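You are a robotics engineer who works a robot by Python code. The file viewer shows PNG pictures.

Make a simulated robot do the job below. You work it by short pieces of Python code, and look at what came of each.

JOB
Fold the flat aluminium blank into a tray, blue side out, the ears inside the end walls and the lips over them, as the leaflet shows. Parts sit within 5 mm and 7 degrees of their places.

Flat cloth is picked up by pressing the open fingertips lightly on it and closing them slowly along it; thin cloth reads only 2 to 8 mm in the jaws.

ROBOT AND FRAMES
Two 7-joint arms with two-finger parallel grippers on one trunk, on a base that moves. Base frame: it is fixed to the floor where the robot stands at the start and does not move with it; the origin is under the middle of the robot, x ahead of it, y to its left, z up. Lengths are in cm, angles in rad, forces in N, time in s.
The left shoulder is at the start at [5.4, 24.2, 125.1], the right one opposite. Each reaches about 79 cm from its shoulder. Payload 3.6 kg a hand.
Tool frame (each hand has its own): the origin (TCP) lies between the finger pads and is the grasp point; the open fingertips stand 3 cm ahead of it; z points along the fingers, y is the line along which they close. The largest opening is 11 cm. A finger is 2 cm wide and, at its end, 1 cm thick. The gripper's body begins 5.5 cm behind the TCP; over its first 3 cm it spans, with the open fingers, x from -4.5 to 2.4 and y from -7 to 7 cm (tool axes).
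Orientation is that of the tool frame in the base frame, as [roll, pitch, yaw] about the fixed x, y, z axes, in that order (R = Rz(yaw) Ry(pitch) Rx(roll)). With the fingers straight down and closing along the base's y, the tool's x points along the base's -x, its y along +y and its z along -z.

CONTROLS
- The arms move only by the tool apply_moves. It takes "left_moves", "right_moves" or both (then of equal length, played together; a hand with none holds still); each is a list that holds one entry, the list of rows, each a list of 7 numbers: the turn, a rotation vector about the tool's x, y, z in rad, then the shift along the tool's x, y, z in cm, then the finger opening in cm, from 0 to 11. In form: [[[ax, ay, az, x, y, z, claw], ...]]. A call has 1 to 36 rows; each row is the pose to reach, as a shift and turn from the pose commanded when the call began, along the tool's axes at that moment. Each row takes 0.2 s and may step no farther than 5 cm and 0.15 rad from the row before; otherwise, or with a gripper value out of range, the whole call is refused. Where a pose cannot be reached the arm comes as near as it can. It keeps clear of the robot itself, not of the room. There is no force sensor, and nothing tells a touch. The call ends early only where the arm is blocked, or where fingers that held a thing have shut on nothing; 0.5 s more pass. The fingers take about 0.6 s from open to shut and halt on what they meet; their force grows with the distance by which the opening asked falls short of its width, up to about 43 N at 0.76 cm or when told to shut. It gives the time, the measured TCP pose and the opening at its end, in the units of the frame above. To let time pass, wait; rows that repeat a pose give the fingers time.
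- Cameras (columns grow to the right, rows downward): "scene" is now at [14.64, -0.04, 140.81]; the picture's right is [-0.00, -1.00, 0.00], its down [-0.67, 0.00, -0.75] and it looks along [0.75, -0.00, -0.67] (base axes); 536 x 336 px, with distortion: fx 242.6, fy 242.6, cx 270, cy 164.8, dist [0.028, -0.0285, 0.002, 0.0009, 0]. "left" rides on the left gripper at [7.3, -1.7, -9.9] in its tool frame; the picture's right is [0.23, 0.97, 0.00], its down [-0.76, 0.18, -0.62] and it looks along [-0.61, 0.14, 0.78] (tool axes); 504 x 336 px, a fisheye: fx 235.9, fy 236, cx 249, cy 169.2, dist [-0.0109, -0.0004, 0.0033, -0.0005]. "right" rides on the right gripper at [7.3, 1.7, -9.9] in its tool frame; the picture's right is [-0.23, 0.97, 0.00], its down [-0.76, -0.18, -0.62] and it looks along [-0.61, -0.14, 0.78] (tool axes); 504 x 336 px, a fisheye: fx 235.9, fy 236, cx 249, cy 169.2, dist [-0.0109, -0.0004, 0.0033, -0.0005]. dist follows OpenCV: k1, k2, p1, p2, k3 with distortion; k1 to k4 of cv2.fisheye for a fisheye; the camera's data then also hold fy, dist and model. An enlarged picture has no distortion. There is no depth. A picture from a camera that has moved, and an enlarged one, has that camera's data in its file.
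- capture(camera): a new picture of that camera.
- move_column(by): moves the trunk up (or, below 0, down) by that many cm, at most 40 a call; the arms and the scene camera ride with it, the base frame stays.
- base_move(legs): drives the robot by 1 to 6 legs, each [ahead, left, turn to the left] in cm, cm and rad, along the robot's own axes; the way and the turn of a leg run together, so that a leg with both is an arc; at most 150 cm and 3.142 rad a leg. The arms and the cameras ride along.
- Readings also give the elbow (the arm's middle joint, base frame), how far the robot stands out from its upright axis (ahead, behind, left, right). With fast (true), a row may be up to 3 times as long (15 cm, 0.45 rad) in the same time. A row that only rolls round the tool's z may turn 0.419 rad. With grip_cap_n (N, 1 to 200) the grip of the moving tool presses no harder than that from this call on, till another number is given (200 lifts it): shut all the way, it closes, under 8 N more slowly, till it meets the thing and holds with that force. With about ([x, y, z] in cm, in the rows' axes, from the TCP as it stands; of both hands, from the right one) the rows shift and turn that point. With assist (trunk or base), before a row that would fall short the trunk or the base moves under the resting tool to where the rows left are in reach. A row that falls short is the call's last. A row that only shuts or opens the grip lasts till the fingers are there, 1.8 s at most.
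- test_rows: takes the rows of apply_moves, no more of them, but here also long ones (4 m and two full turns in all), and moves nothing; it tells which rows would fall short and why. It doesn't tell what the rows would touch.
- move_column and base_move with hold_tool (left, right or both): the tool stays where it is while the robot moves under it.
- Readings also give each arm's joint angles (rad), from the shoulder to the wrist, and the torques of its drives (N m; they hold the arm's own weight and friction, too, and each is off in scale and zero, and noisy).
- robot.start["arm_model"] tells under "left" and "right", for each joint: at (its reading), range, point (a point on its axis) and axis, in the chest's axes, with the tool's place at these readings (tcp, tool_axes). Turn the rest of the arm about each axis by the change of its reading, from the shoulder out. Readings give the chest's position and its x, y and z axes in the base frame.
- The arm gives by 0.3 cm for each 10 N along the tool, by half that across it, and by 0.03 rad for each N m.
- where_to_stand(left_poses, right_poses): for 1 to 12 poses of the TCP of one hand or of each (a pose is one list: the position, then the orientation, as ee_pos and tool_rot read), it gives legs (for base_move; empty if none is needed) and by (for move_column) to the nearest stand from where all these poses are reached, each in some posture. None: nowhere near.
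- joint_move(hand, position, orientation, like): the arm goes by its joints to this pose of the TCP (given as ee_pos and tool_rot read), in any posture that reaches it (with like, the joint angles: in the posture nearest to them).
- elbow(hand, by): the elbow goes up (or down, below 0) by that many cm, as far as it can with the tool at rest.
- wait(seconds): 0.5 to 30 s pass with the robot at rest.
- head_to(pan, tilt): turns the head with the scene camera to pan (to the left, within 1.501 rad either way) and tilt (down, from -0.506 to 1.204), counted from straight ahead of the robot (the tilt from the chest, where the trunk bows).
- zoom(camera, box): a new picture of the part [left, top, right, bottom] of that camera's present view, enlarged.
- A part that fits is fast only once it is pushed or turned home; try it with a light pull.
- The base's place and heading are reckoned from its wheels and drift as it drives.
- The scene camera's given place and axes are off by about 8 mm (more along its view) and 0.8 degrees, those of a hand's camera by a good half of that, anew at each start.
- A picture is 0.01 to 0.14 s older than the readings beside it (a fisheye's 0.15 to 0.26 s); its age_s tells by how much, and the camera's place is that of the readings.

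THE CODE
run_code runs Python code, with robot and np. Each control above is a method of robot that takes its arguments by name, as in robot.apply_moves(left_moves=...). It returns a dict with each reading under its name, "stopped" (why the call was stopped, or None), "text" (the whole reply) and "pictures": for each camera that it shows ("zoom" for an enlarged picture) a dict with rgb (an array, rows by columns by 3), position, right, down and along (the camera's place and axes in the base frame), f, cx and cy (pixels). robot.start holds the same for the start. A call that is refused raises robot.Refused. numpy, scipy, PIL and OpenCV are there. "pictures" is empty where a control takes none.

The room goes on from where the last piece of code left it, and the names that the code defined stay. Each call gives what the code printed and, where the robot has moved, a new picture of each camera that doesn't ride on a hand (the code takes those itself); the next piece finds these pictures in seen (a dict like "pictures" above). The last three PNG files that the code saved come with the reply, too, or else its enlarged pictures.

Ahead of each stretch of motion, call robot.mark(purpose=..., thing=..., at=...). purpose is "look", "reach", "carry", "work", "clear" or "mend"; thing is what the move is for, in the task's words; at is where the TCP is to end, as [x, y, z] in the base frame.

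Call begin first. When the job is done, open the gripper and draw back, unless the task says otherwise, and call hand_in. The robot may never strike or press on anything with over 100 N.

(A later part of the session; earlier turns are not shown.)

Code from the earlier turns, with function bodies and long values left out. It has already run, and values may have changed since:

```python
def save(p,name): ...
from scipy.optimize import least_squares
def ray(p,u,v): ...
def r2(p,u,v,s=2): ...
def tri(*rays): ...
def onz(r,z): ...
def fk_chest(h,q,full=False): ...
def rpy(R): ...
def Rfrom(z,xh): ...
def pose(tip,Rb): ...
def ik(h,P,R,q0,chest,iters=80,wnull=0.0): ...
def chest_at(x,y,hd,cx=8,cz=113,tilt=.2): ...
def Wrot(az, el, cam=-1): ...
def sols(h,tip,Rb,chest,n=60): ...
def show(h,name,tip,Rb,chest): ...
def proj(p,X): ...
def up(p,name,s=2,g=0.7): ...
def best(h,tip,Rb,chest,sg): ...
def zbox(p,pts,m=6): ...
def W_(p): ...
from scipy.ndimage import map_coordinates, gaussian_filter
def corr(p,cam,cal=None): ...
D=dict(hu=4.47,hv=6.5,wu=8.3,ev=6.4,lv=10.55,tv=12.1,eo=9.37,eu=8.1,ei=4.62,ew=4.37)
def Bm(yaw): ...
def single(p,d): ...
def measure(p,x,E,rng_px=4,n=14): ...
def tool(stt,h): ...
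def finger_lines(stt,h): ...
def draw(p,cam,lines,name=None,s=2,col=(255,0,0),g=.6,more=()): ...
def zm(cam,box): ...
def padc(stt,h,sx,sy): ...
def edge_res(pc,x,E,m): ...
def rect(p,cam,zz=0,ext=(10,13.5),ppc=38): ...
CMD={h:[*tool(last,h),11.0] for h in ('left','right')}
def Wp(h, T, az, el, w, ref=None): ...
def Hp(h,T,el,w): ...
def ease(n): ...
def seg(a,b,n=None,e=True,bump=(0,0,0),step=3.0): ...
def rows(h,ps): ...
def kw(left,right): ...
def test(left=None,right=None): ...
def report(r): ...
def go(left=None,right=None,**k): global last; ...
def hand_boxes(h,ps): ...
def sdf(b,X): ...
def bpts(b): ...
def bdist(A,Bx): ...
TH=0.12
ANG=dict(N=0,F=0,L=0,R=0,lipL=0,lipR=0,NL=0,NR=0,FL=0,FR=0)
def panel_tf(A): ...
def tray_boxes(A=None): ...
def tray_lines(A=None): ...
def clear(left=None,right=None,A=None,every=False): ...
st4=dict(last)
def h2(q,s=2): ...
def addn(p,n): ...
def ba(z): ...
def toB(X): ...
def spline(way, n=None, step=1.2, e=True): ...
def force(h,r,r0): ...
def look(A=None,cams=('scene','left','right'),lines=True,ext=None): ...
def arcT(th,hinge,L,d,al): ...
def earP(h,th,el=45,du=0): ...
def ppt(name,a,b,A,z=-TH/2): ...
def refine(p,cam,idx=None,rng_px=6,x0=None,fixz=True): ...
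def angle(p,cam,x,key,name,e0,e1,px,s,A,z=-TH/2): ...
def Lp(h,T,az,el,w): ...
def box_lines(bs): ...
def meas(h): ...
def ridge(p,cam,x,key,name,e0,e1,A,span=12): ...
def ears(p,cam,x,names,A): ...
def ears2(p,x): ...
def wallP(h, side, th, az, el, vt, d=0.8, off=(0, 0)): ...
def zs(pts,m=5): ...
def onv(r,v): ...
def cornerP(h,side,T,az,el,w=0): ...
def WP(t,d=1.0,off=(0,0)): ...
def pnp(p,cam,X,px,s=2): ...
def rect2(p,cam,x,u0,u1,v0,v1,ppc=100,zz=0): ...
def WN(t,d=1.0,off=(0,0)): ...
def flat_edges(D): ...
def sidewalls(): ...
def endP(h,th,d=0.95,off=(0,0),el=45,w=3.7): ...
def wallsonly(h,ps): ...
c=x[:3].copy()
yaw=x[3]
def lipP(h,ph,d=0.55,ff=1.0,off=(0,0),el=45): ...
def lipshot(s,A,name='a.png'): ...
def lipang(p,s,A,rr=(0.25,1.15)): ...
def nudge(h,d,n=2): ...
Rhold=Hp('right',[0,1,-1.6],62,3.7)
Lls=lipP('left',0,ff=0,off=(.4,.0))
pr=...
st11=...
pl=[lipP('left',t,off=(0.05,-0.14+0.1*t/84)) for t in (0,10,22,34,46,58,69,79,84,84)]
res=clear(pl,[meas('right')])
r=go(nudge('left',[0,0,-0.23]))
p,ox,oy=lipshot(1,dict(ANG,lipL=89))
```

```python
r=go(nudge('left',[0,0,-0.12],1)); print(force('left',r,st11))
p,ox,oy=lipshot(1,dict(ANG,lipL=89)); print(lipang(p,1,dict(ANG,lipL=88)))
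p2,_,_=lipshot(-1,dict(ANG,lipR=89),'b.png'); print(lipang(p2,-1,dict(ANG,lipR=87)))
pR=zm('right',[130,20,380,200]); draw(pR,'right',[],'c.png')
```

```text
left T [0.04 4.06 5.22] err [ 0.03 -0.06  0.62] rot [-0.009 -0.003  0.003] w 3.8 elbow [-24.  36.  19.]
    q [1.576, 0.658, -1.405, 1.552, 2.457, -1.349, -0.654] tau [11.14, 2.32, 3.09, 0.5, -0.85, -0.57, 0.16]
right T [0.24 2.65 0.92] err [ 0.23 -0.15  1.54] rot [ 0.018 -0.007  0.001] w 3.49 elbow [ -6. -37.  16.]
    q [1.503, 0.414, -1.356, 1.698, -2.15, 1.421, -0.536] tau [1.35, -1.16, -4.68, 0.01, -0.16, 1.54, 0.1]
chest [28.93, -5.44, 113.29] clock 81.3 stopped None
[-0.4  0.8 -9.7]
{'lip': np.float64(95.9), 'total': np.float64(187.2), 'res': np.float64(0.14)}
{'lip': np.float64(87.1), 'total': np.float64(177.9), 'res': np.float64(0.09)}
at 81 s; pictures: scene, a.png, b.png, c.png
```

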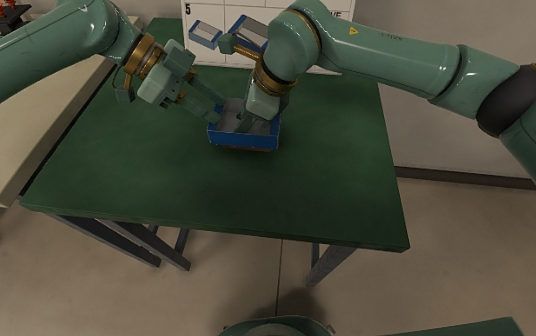

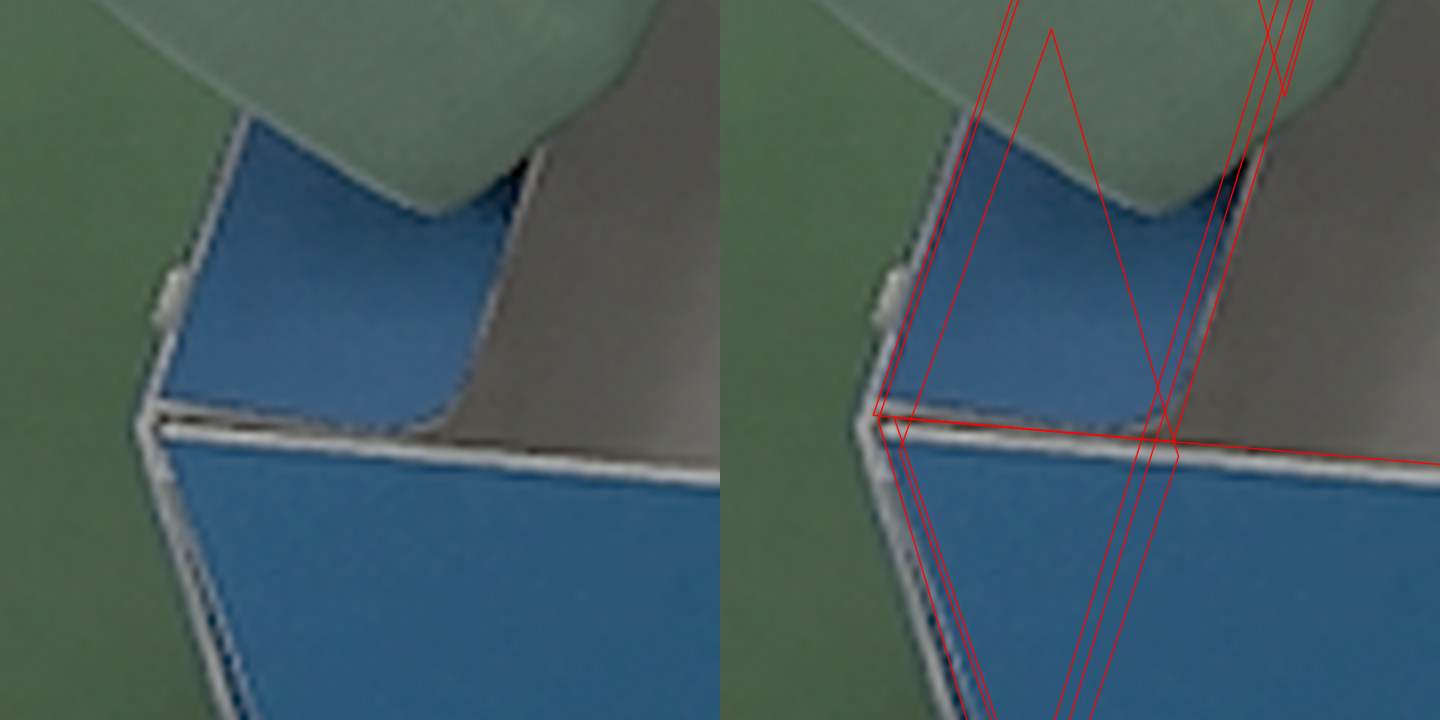

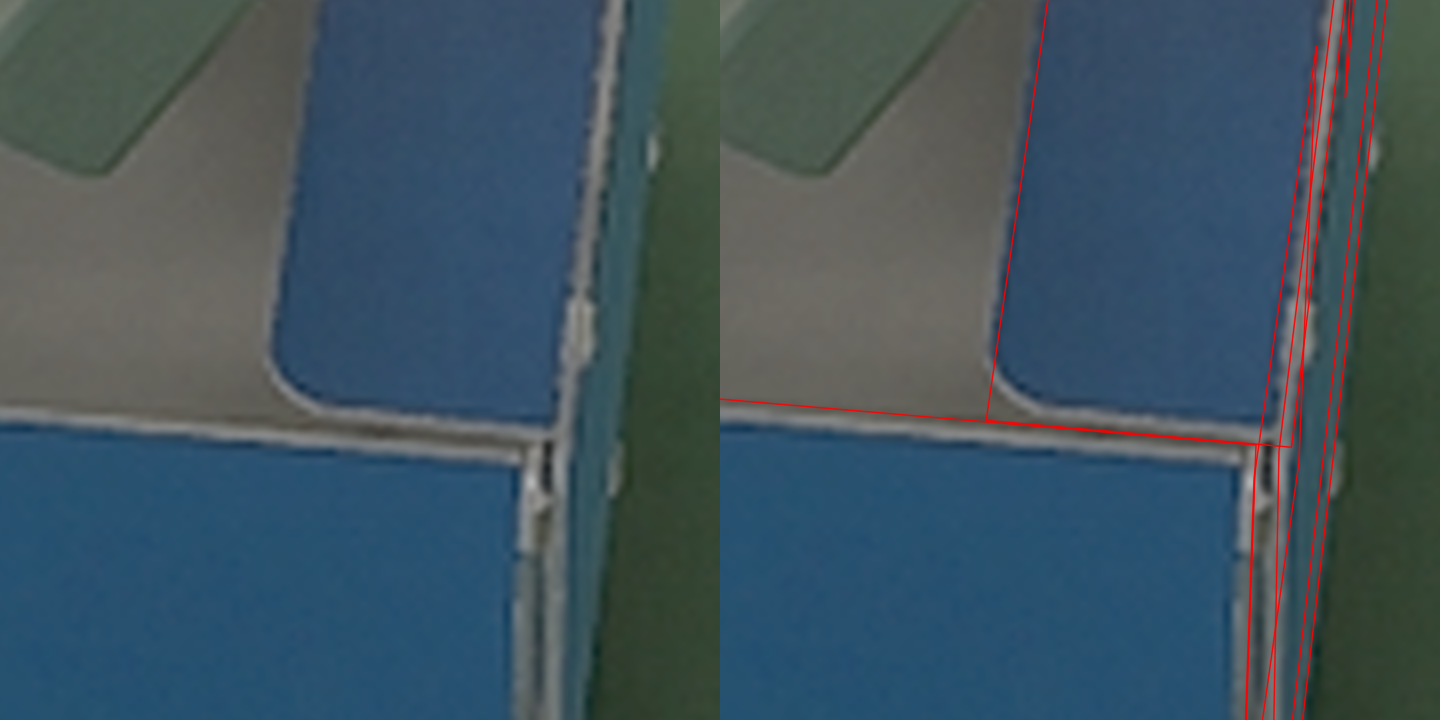

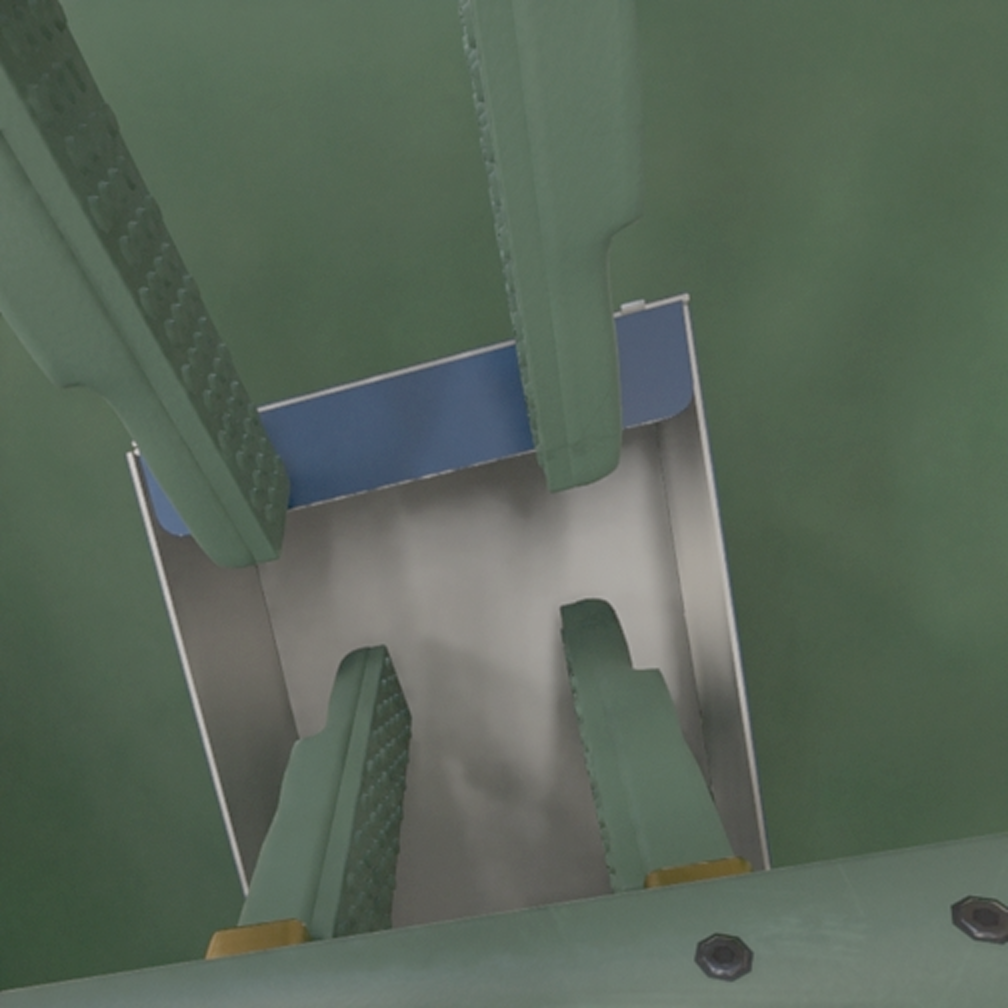

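```python
def slope_at(p,q,w=7):
    im=p['rgb'].astype(float); ch=gaussian_filter(im[:,:,0],.5); ys=[]
    for x_,y_ in q:
        yy=np.arange(y_-w,y_+w,.05); pr_=map_coordinates(ch,[yy,np.full_like(yy,x_)],order=1); ys.append(yy[np.argmax(pr_>pr_[:30].mean()+12)])
    return np.polyfit(q[:,0],ys,1)[0]
def lipang2(s,A,n=5):
    k='lipL' if s>0 else 'lipR'; out=[]
    p0=robot.capture(camera='scene')['pictures']['scene']; q0=proj(corr(p0,'scene'),W_([-4,4*s,4]))[0]
    for i in range(n):
        p=zm('scene',[q0[0]-44-i,q0[1]-25+i,q0[0]+46+i,q0[1]+25+i]); pc=corr(p,'scene')
        def line(a,n=20):
            AA=dict(A); AA[k]=a; return proj(pc,W_(np.linspace(ppt(k,-4.385,s*(D['lv']+.2),AA,-TH),ppt(k,-4.385,s*(D['lv']+1.1),AA,-TH),n)))
        qw=proj(pc,W_(np.linspace(ppt('N',-D['wu'],s*6,A,-TH),ppt('N',-D['wu'],0,A,-TH),40)))
        bias=slope_at(p,qw,9)*0
        sl=slope_at(p,line(A[k]))
        out.append(least_squares(lambda a:[np.polyfit(*line(a[0]).T,1)[0]-sl],[A[k]]).x[0]+A[k[-1]])
    return np.round(out,1)
print(lipang2(1,dict(ANG,lipL=95)),lipang2(-1,ANG))
ANG.update(lipL=95.5)
_hb=hand_boxes
def hand_boxes(h,ps):
    P,R,w=ps; bx=[b for b in _hb(h,ps) if b[0] not in('body','cam','wrist')]
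    def add(nm,lo,hi): lo,hi=np.array(lo,float),np.array(hi,float); bx.append((nm,P+R@((lo+hi)/2),R,(hi-lo)/2))
    add('body',[-2.6,-6.6,-11],[2.6,6.6,-5.5]); add('bulge',[-4.6,-2,-11],[-2,2,-5.5]); add('wrist',[-4.5,-4.5,-22],[4.5,4.5,-11.5])
    cb=[b for b in _hb(h,ps) if b[0]=='cam'][0]; bx.append(('cam',cb[1],cb[2],np.array([1.5,1.5,1.5])))
    return bx
def underP(el,d=0.7,off=(0,0),w=0):
    a=np.radians(el); E=ppt('lipL',0,D['tv'],ANG,0); return Wp('right',[0,E[1]+d*np.cos(a)+off[0],E[2]-d*np.sin(a)+off[1]],-90,el,w)
print(ppt('lipL',0,D['tv'],ANG,0))
for elL,vL,elR in ((50,0.5,42),(52,1,42),(55,1.2,42),(55,1.2,40),(58,1.5,40)):
    l=Hp('left',[0,vL,0],elL,5); rr=underP(elR); a,b=hand_boxes('left',l),hand_boxes('right',rr)
    print(elL,vL,elR,bdist(a,b),bdist([q for q in a if q[0] not in('tip','fing')],b),bdist(a,[q for q in tray_boxes() if q[0]=='lipL']),wallsonly('left',[l]),bdist(b,[q for q in tray_boxes() if q[0]!='lipL']))
l=Lp('left',[-.08,4.0,3.95],90,45,8.3); rr=underP(42,w=3.7); print(bdist(hand_boxes('left',l),hand_boxes('right',rr)),bdist([q for q in hand_boxes('left',l) if q[0] not in('tip','fing')],hand_boxes('right',rr)))
```

```text
[184.9 184.5 184.8 184.5 184.4] [178.6 178.1 178.2 178.  178.5]
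[0.    4.982 3.679]
50 0.5 42 (1.0, 'fing', 'fing') (1.42, 'bulge', 'body') (0.98, 'fing', 'lipL') (0.32, 'fing', 'F') (0.83, 'bulge', 'lipR')
52 1 42 (1.0, 'fing', 'fing') (1.57, 'bulge', 'body') (0.79, 'fing', 'lipL') (0.32, 'fing', 'F') (0.83, 'bulge', 'lipR')
55 1.2 42 (1.0, 'fing', 'fing') (1.24, 'bulge', 'body') (0.91, 'fing', 'lipL') (0.32, 'fing', 'F') (0.83, 'bulge', 'lipR')
55 1.2 40 (1.0, 'fing', 'fing') (1.48, 'bulge', 'body') (0.91, 'fing', 'lipL') (0.32, 'fing', 'F') (0.54, 'bulge', 'lipR')
58 1.5 40 (1.0, 'fing', 'fing') (1.25, 'bulge', 'body') (0.93, 'fing', 'lipL') (0.32, 'fing', 'F') (0.54, 'bulge', 'lipR')
(0.72, 'tip', 'fing') (5.13, 'bulge', 'cam')
at 81 s; pictures: 280_zoom.png, 281_zoom.png, 282_zoom.png
```

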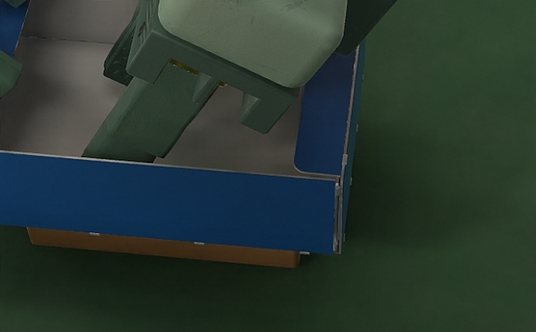

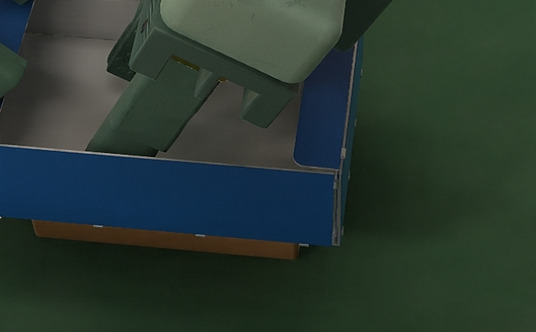

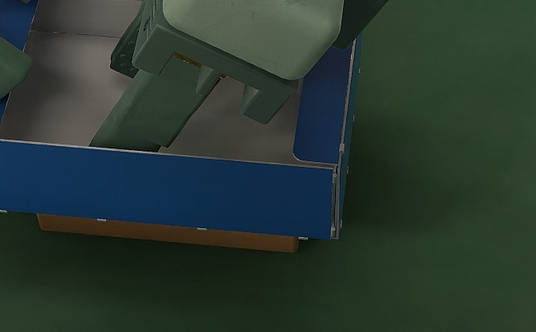

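```python
ANG.update(lipL=93.3)
p0=robot.capture(camera='left')['pictures']['left']; print(toB(corr(p0,'left')['position']))
q0=proj(corr(p0,'left'),W_([0,6,4]))[0]
pa=zm('left',[q0[0]-95,q0[1]-95,q0[0]+95,q0[1]+60]); draw(pa,'left',tray_lines(),'a.png')
pb=zm('left',[q0[0]-42,q0[1]-42,q0[0]+42,q0[1]+42]); draw(pb,'left',[],'b.png')
```

```text
[-1.576 18.446  8.456]
at 81 s; pictures: a.png, b.png
```

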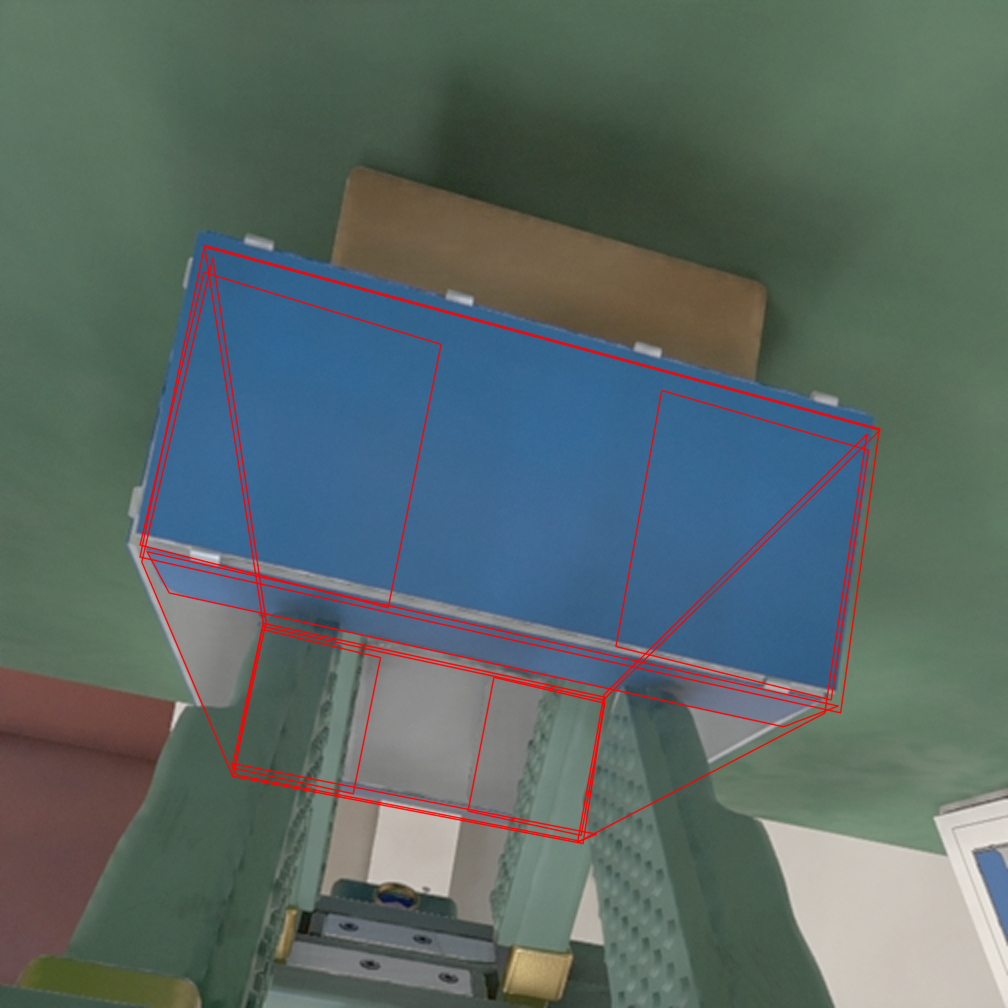

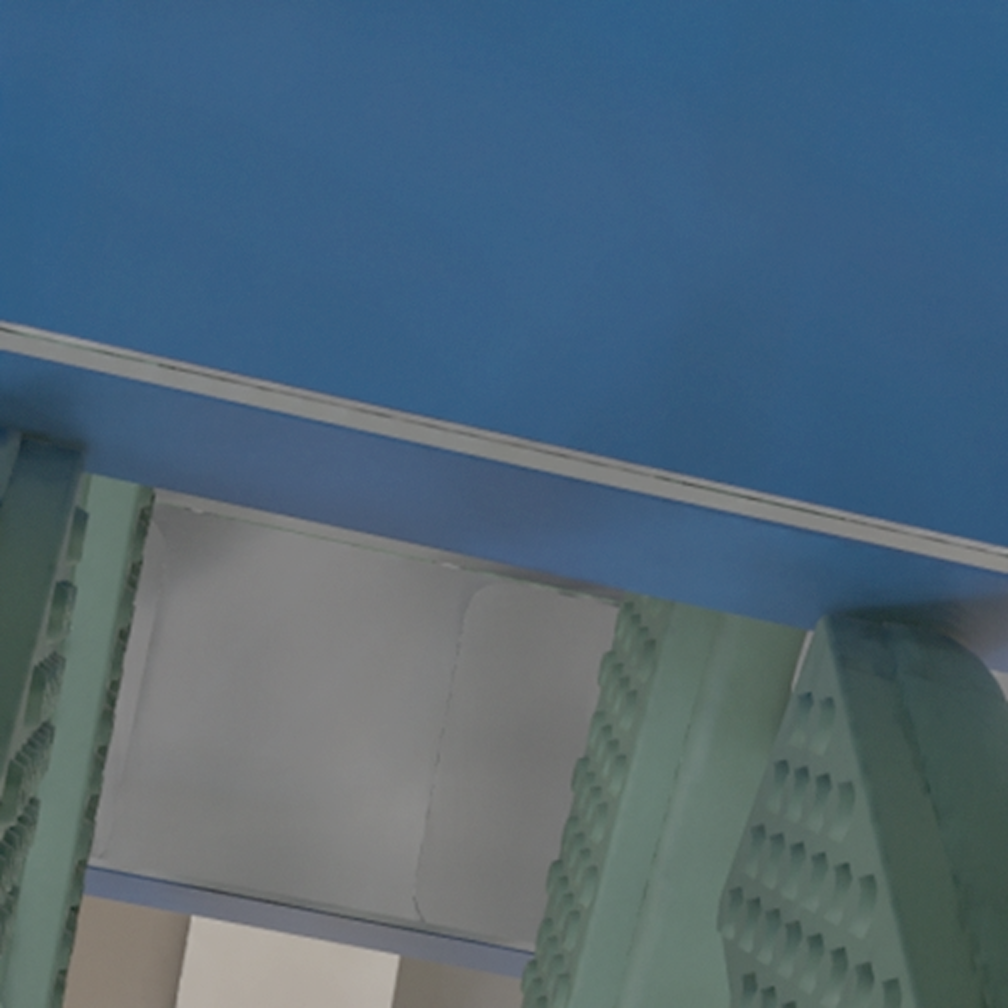

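```python
pc=corr(pb,'left'); im=pb['rgb'].astype(float); bch=im[:,:,2]-im[:,:,1]
def sub(x2,y2,ch):
    x_,y_=h2((x2,y2)); yy=np.arange(-4,4,.05); pr_=np.mean([map_coordinates(gaussian_filter(ch,.6),[y_+yy+dx*.21,np.full_like(yy,x_+dx)],order=1) for dx in range(-8,9)],0)
    g=np.abs(np.gradient(pr_))**2; return np.array([x_,y_+(g@yy)/g.sum()])
ob=[('lipL',1,.06,sub(120,378,im[:,:,0])),('lipL',1,.06,sub(720,510,im[:,:,0])),('lipL',1,D['tv']-D['lv'],sub(120,481,im[:,:,1])),('lipL',1,D['tv']-D['lv'],sub(720,611,bch)),
    ('lipR',-1,.06,sub(250,926,im[:,:,0])),('lipR',-1,.06,sub(360,947,im[:,:,0])),('lipR',-1,D['tv']-D['lv'],sub(250,897,im[:,:,0]))]
print([(o[3]*2+.5).round(1) for o in ob])
def f(z):
    A=dict(ANG,lipL=z[0],lipR=z[1]); q=addn(pc,z[2:]); r=[]
    for k,s,rr,px in ob:
        e=proj(q,W_([ppt(k,-3,s*(D['lv']+rr),A,-TH),ppt(k,3,s*(D['lv']+rr),A,-TH)])); t=(e[1]-e[0])/np.linalg.norm(e[1]-e[0]); r.append((px-e[0])@[-t[1],t[0]]/.4)
    return np.r_[r,z[2:]/[.15,.15,.15,.005,.005,.005]]
so=least_squares(f,np.r_[93,87,np.zeros(6)]); print(so.x,so.fun.round(1),np.sqrt(np.diag(np.linalg.inv(so.jac.T@so.jac)))[:2])
print('left total',so.x[0]+ANG['L'],'right total',so.x[1]+ANG['R'])
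```

```text
[array([120. , 375.3]), array([720., 509.]), array([120. , 479.6]), array([720. , 610.7]), array([250. , 925.9]), array([360. , 947.1]), array([250. , 897.8])]
[90.535 87.953 -0.043  0.163  0.081  0.    -0.     0.   ] [ 0.3 -0.4 -0.3  0.3  0.   0.1 -0.  -0.3  1.1  0.5  0.  -0.1  0. ] [0.165 0.333]
left total 181.83508480804824 right total 178.75306277582456
at 81 s; pictures: none, as the robot has not moved
```

```python
ANG.update(lipL=91,lipR=87.8)
Lend=Lp('left',[-3,16,12],90,55,11); Rend=Lp('right',[-3,-14,13],-90,62,11)
pl=seg(CMD['left'],Lp('left',[0,5.6,4.6],90,45,3.7),2,e=False); pl+=spline([pl[-1],Lp('left',[-.3,7.5,6.8],90,47,5),Lend],12)
pr=[list(CMD['right'])]*2+spline([CMD['right'],Hp('right',[0,1,0.6],62,3.7),Lp('right',[0,-0.8,5.8],-90,62,3.7),Lp('right',[-1,-5,9],-90,62,5),Rend],14)
test(pl,pr); res=clear(pl,pr); print(wallsonly('left',pl[2:]),wallsonly('right',pr[3:]))
if min(q[0][0] for q in res)>2 and wallsonly('right',pr[3:])[0]>.6:
    robot.mark(purpose='clear',thing='folded tray',at=list(Rend[0]))
    r=go(pl,pr)
    V=look(ANG,lines=False,ext=[[-7,-10,-3],[6,-10,5],[-7,10,-3],[6,10,5]])
```

```text
TEST: every row is in reach
hand-hand (3.38, 'bulge', 'cam') row 1
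left-tray (-0.05, 'tip', 'lipL') row 0
right-tray (-0.39, 'tip', 'base') row 0
table (1.25, 'tip') row 0
(1.18, 'tip', 'lipL') (0.97, 'fing', 'F')
left T [-3.08 14.32 13.31] err [-0.09 -0.03  0.15] rot [-0.005  0.     0.003] w 11.0 elbow [-28.  40.  25.]
    q [1.81, 0.857, -1.405, 1.613, 2.648, -1.714, -0.478] tau [14.48, 0.58, 7.27, -0.03, 0.37, 0.51, 0.16]
right T [ -3.03 -12.25  13.98] err [-0.02 -0.02  0.04] rot [ 0.001 -0.001  0.005] w 11.0 elbow [-10. -50.  23.]
    q [1.714, 0.867, -1.18, 2.072, -1.876, 1.686, -0.654] tau [10.98, -1.17, 4.24, -0.41, -0.03, -0.48, 0.26]
chest [29.27, -5.42, 113.34] clock 85.6 stopped None
at 86 s; pictures: scene, a.png, b.png, c.png
```

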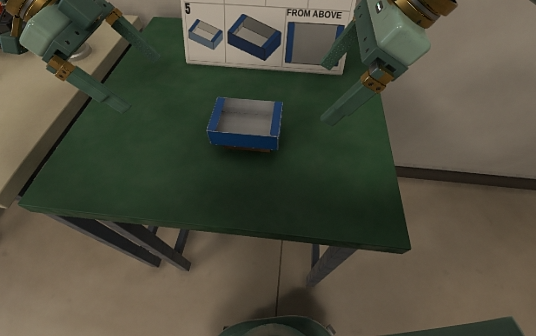

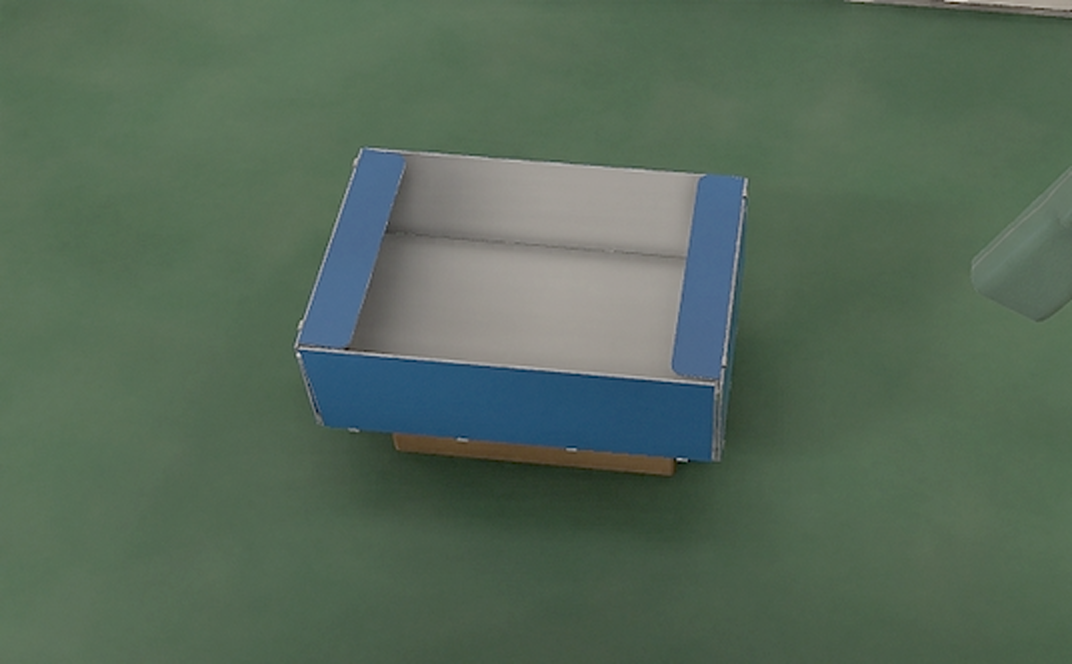

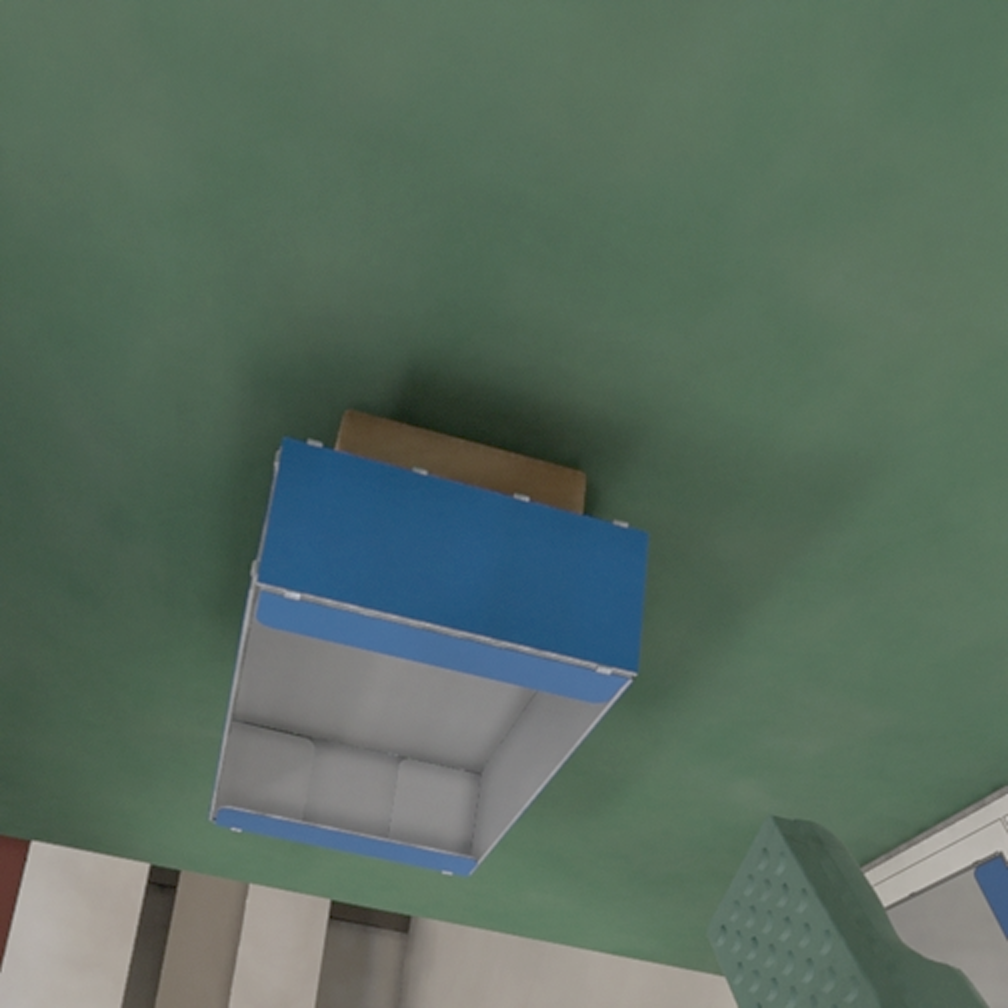

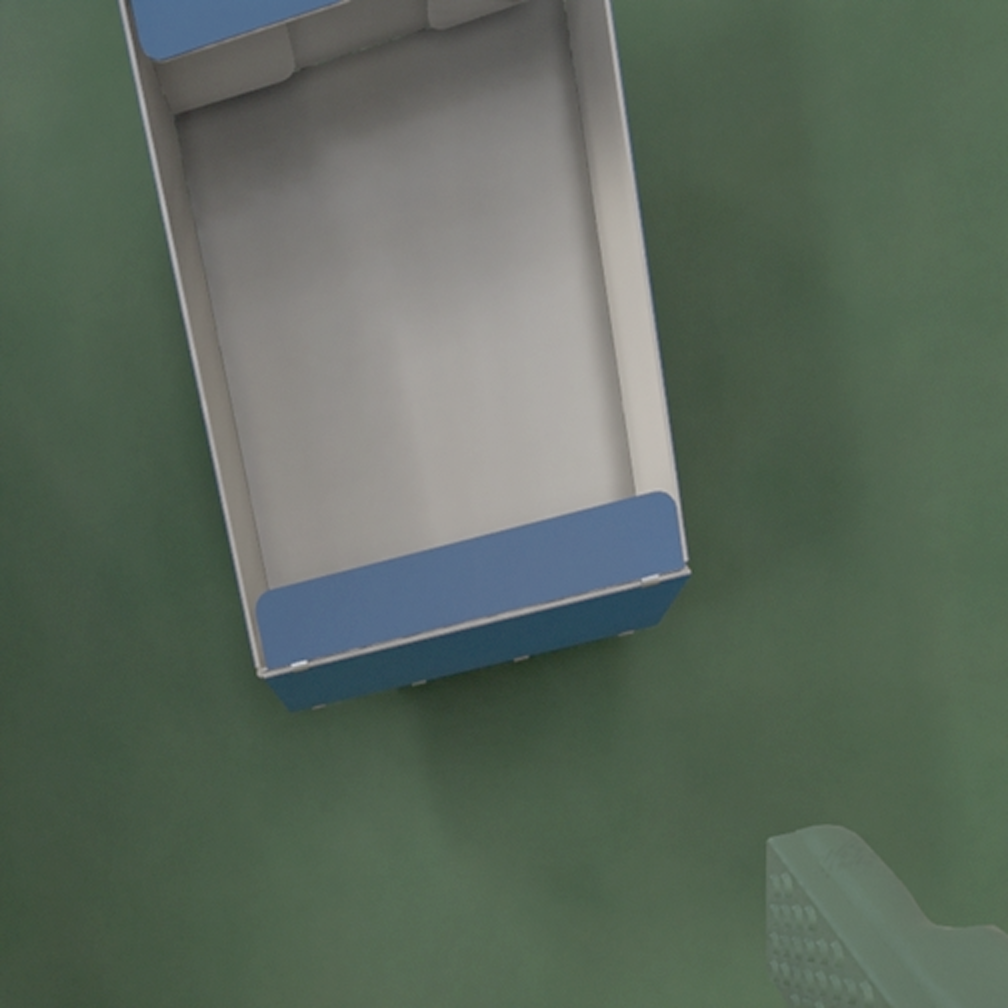

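```python
print('scene lips',lipang2(1,dict(ANG,lipL=92),3),lipang2(-1,ANG,3))
IDEAL={k:90 for k in ANG}
p0=robot.capture(camera='left')['pictures']['left']; q0=proj(corr(p0,'left'),W_([0,3,3]))[0]
pf=zm('left',[q0[0]-52,q0[1]-50,q0[0]+52,q0[1]+48]); draw(pf,'left',[],'a.png')
ps_=zs([[-5,-7,0],[5,7,4],[5,-7,4],[-5,7,0]]); draw(ps_,'scene',tray_lines(IDEAL),'b.png',s=3)
p,_,_=lipshot(1,IDEAL,'c.png')
xx=np.r_[c,yaw]
print('N',ridge(ps_,'scene',xx,'N','N',(-D['wu'],-4),(-D['wu'],4),ANG),'F',ridge(ps_,'scene',xx,'F','F',(D['wu'],-4),(D['wu'],4),ANG))
```

```text
scene lips [185.6 185.7 186.4] [177.9 177.8 177.9]
N (88.75, 34.3) F (91.4, 23.3)
at 86 s; pictures: a.png, b.png, c.png
```

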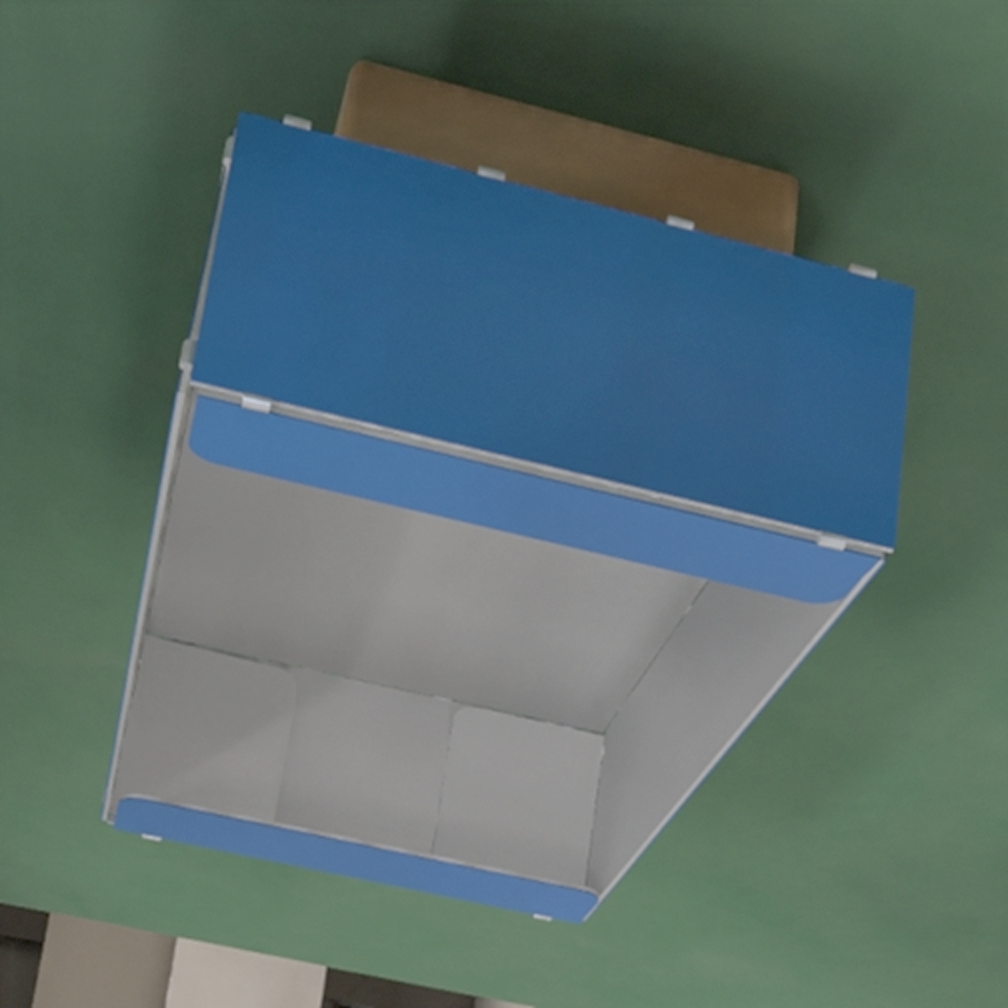

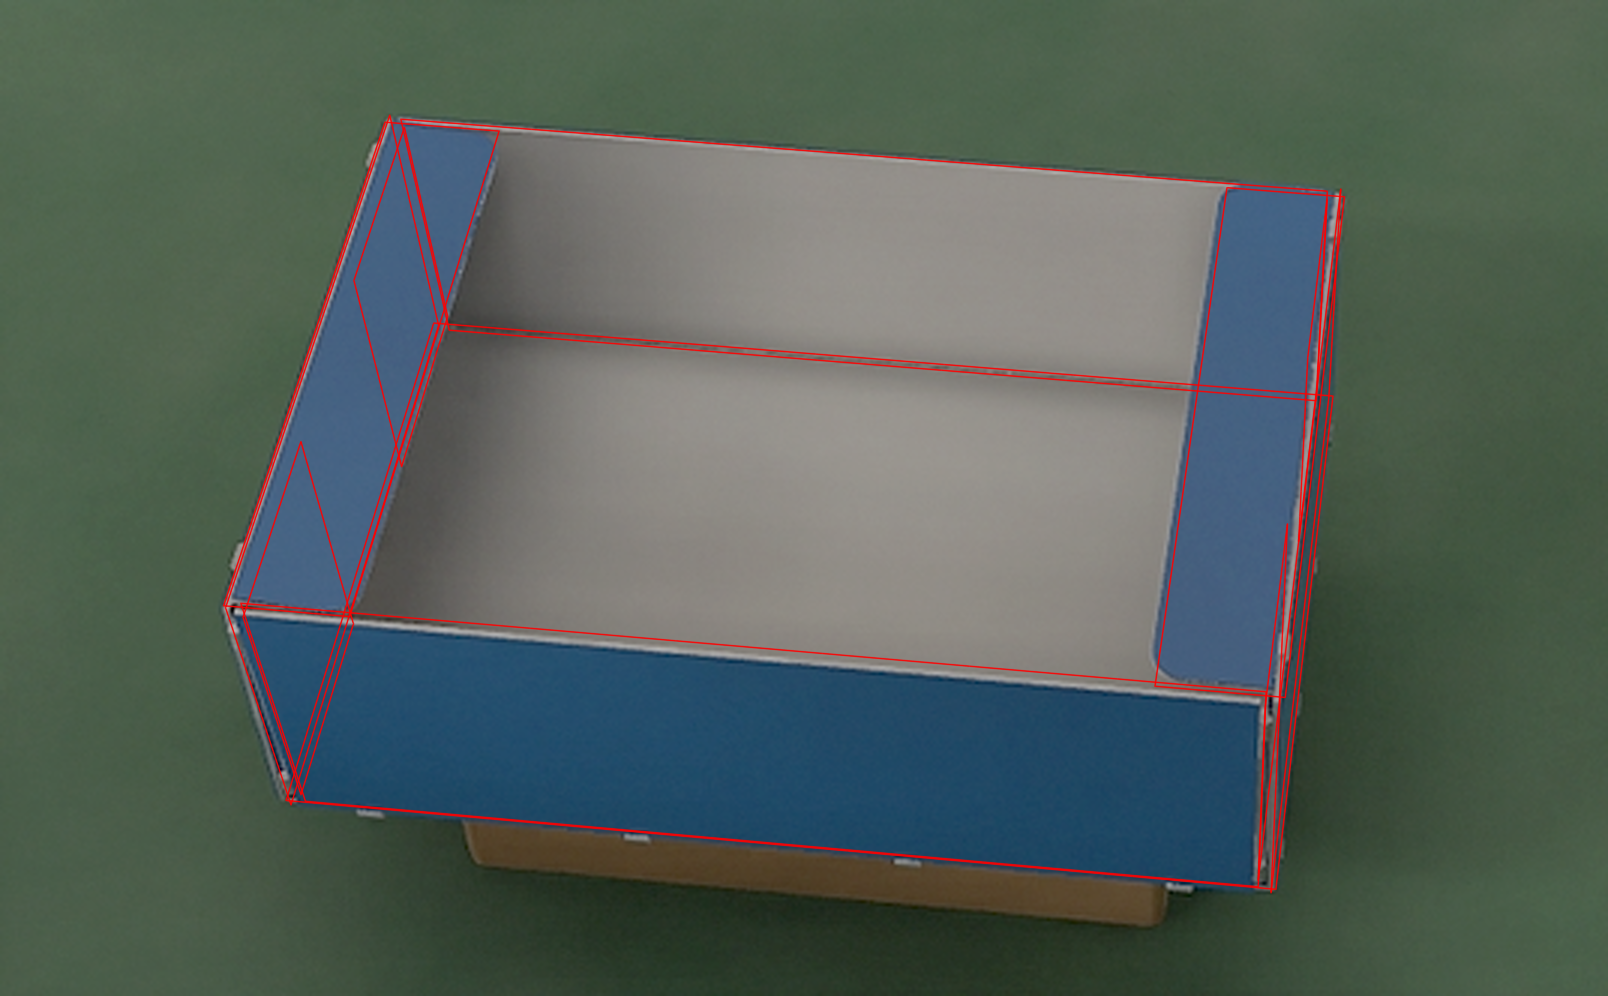

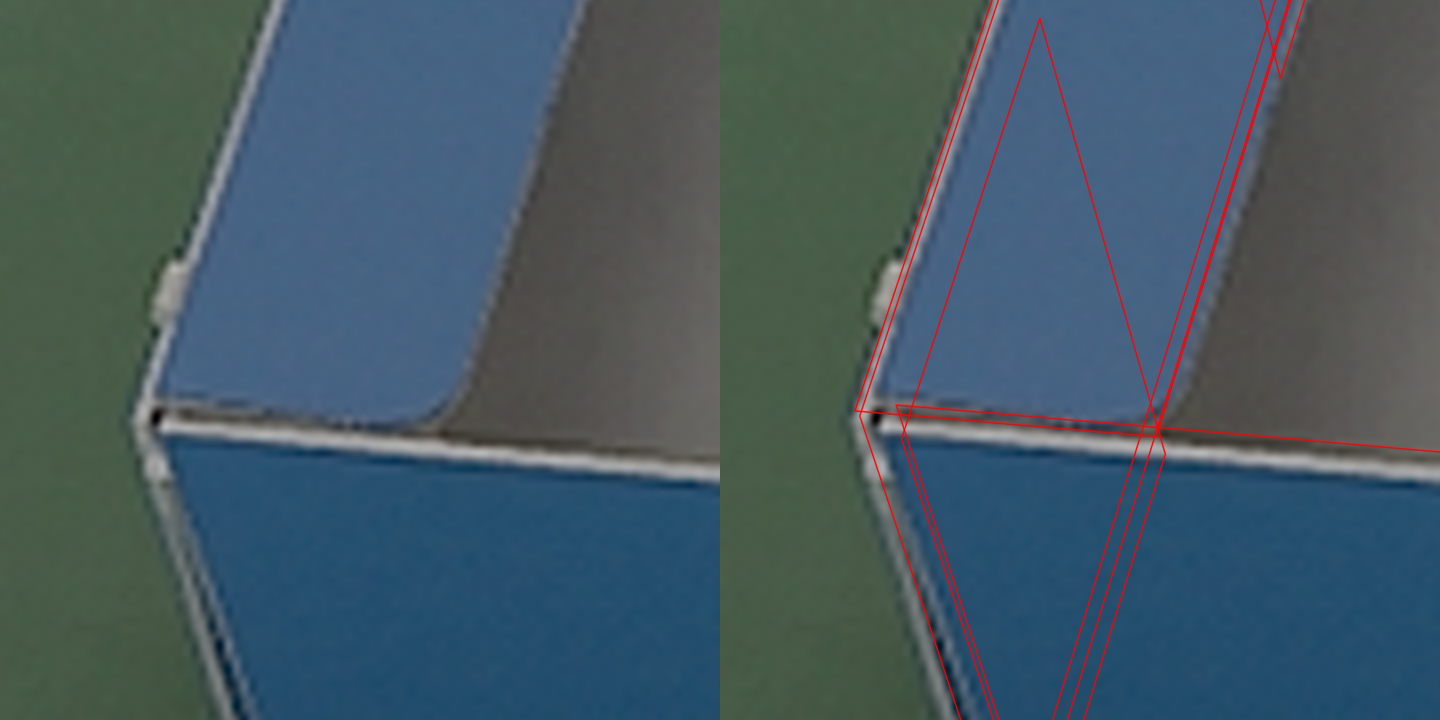

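```python
pc=corr(pf,'left'); im=pf['rgb'].astype(float); ch=im[:,:,2]-im[:,:,0]; Lw_=D['tv']-D['lv']
ob=[('lipL',1,.06,sub(400,443,ch)),('lipL',1,.06,sub(700,515,ch)),('lipL',1,Lw_,sub(400,506,ch)),('lipL',1,Lw_,sub(660,567,ch)),
    ('lipR',-1,.06,sub(300,863,ch)),('lipR',-1,.06,sub(450,894,ch)),('lipR',-1,Lw_,sub(330,836,ch)),('lipR',-1,Lw_,sub(480,867,ch))]
print([(o[3]*2+.5).round(1) for o in ob])
so=least_squares(f,np.r_[93,87,np.zeros(6)]); print(so.x,so.fun.round(1)); print('band: left',so.x[0]+ANG['L'],'right',so.x[1]+ANG['R'])
def slope_at(p,q,w=7):
    im=p['rgb'].astype(float); ch=gaussian_filter(im[:,:,2]-0.9*im[:,:,0],.5); ys=[]
    for x_,y_ in q:
        yy=np.arange(y_-w,y_+w,.05); pr_=map_coordinates(ch,[yy,np.full_like(yy,x_)],order=1); ys.append(yy[np.argmax(pr_<pr_[:30].mean()*.55)])
    return np.polyfit(q[:,0],ys,1)[0]
print('colour edge',lipang2(1,dict(ANG,lipL=92),5),lipang2(-1,ANG,3))
up(robot.capture(camera='scene')['pictures']['scene'],'a.png')
```

```text
[array([400. , 442.8]), array([700. , 514.1]), array([400. , 506.8]), array([660. , 567.7]), array([300. , 866.3]), array([450. , 896.9]), array([330. , 837.7]), array([480. , 869.1])]
[94.318 87.828 -0.034  0.081  0.122  0.003 -0.     0.   ] [ 0.  -0.2 -0.1  0.1  0.2  0.1 -0.2  0.2 -0.2  0.5  0.8  0.5 -0.   0. ]
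band: left 185.61845774605092 right 178.62784113396532
colour edge [185.4 185.6 185.7 185.5 185.7] [178.3 178.4 178.2]
at 86 s; pictures: a.png
```

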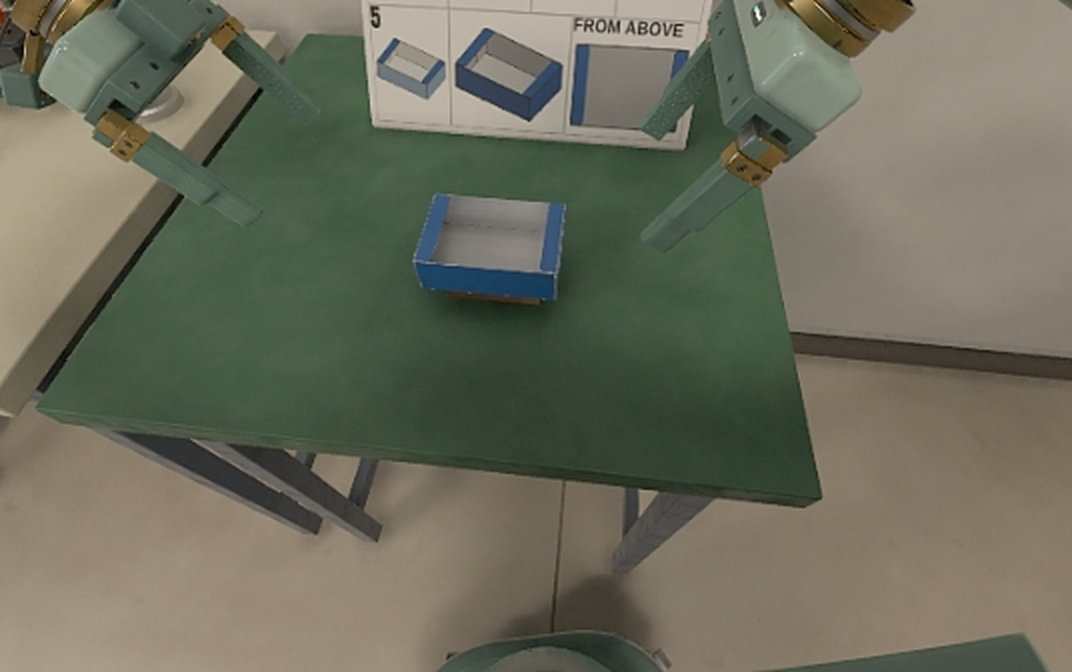

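```python
ANG.update(lipL=94.3); out=[]
p0=robot.capture(camera='scene')['pictures']['scene']; q0=proj(corr(p0,'scene'),W_([-4,0,4]))[0]
for i in range(6):
    p=zm('scene',[q0[0]-45-i,q0[1]-25+i,q0[0]+45+i,q0[1]+25+i]); pc=corr(p,'scene'); im=p['rgb'].astype(float); ch=gaussian_filter(im[:,:,0],.5)
    qw=proj(pc,W_(np.linspace(ppt('N',-D['wu'],6,ANG,-TH),ppt('N',-D['wu'],-6,ANG,-TH),80))); ys=[]
    for x_,y_ in qw:
        yy=np.arange(y_+7,y_-5,-.05); pr_=map_coordinates(ch,[yy,np.full_like(yy,x_)],order=1); ys.append(yy[np.argmax(pr_>pr_[:30].mean()+30)])
    bias=np.polyfit(qw[:,0],ys,1)[0]-np.polyfit(*qw.T,1)[0]
    def line(a,n=30):
        AA=dict(ANG,lipL=a); return proj(pc,W_(np.linspace(ppt('lipL',-4.385,D['lv']+.2,AA,-TH),ppt('lipL',-4.385,D['lv']+1.1,AA,-TH),n)))
    sl=slope_at(p,line(94))-bias
    out.append((bias,least_squares(lambda a:[np.polyfit(*line(a[0]).T,1)[0]-sl],[94]).x[0]+ANG['L']-180))
print(np.round(out,4))
pq=zm('right',[190,0,300,80]); pc=corr(pq,'right'); im=pq['rgb'].astype(float); ch=gaussian_filter(im[:,:,2]-.9*im[:,:,0],.5); ws=[]
for uu in np.linspace(-3,3,13):
    def ends(a): AA=dict(ANG,lipL=a); return proj(pc,W_([ppt('lipL',uu,D['lv']+.06,AA,-TH),ppt('lipL',uu,D['tv'],AA,-TH)]))
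    e=ends(94.3); tt=np.arange(-.3,1.3,.001); pp=e[0]+tt[:,None]*(e[1]-e[0])
    if pp.min()<1: continue
    pr_=map_coordinates(ch,[pp[:,1],pp[:,0]],order=1); wd=(pr_>.5*np.median(pr_[600:1000])).sum()*.001*np.linalg.norm(e[1]-e[0])
    ws.append(least_squares(lambda a:[np.linalg.norm(np.diff(ends(a[0]),axis=0))-wd],[94]).x[0]+ANG['L']-180)
print('right camera',np.round(ws,1)); draw(pq,'right',[],'a.png')
```

```text
[[0.001 5.445]
 [0.001 5.602]
 [0.001 5.799]
 [0.001 5.689]
 [0.001 5.341]
 [0.001 5.269]]
right camera []
at 86 s; pictures: a.png
```

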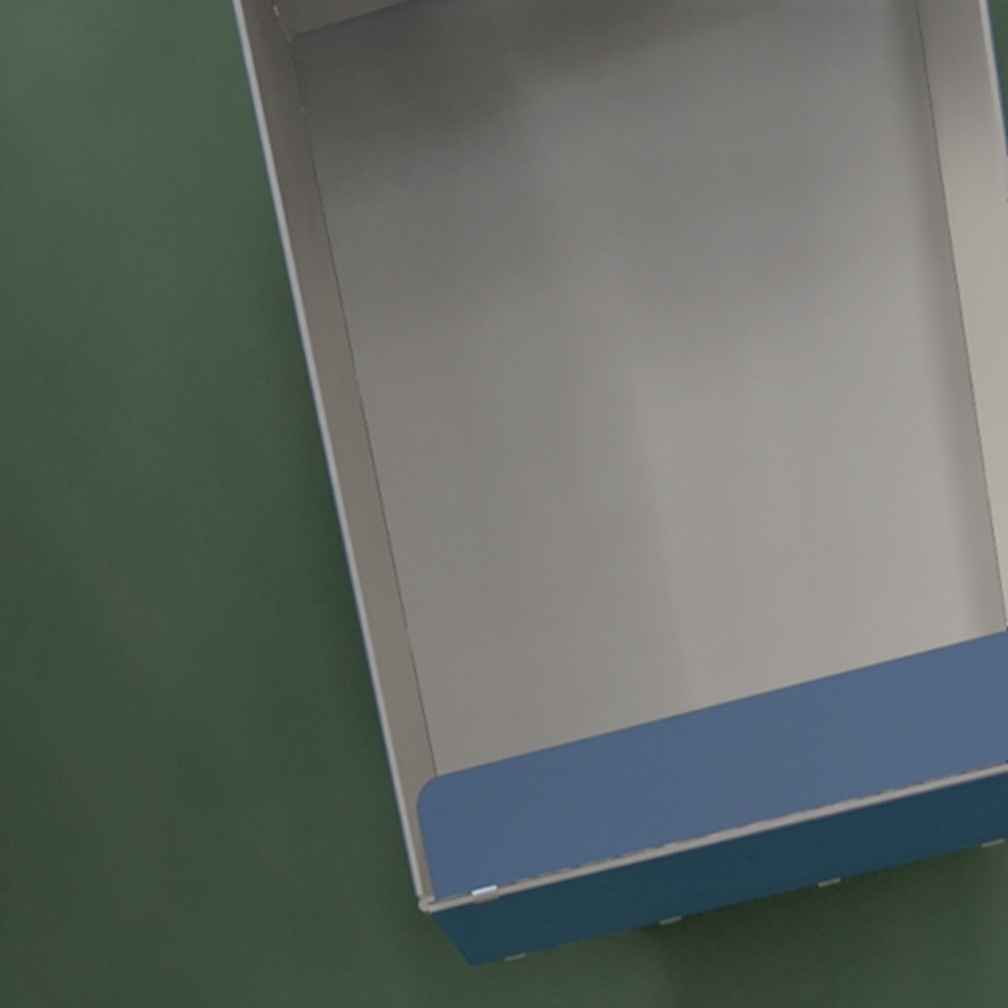

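Request:
hand_in()

```text
Handed in.
```

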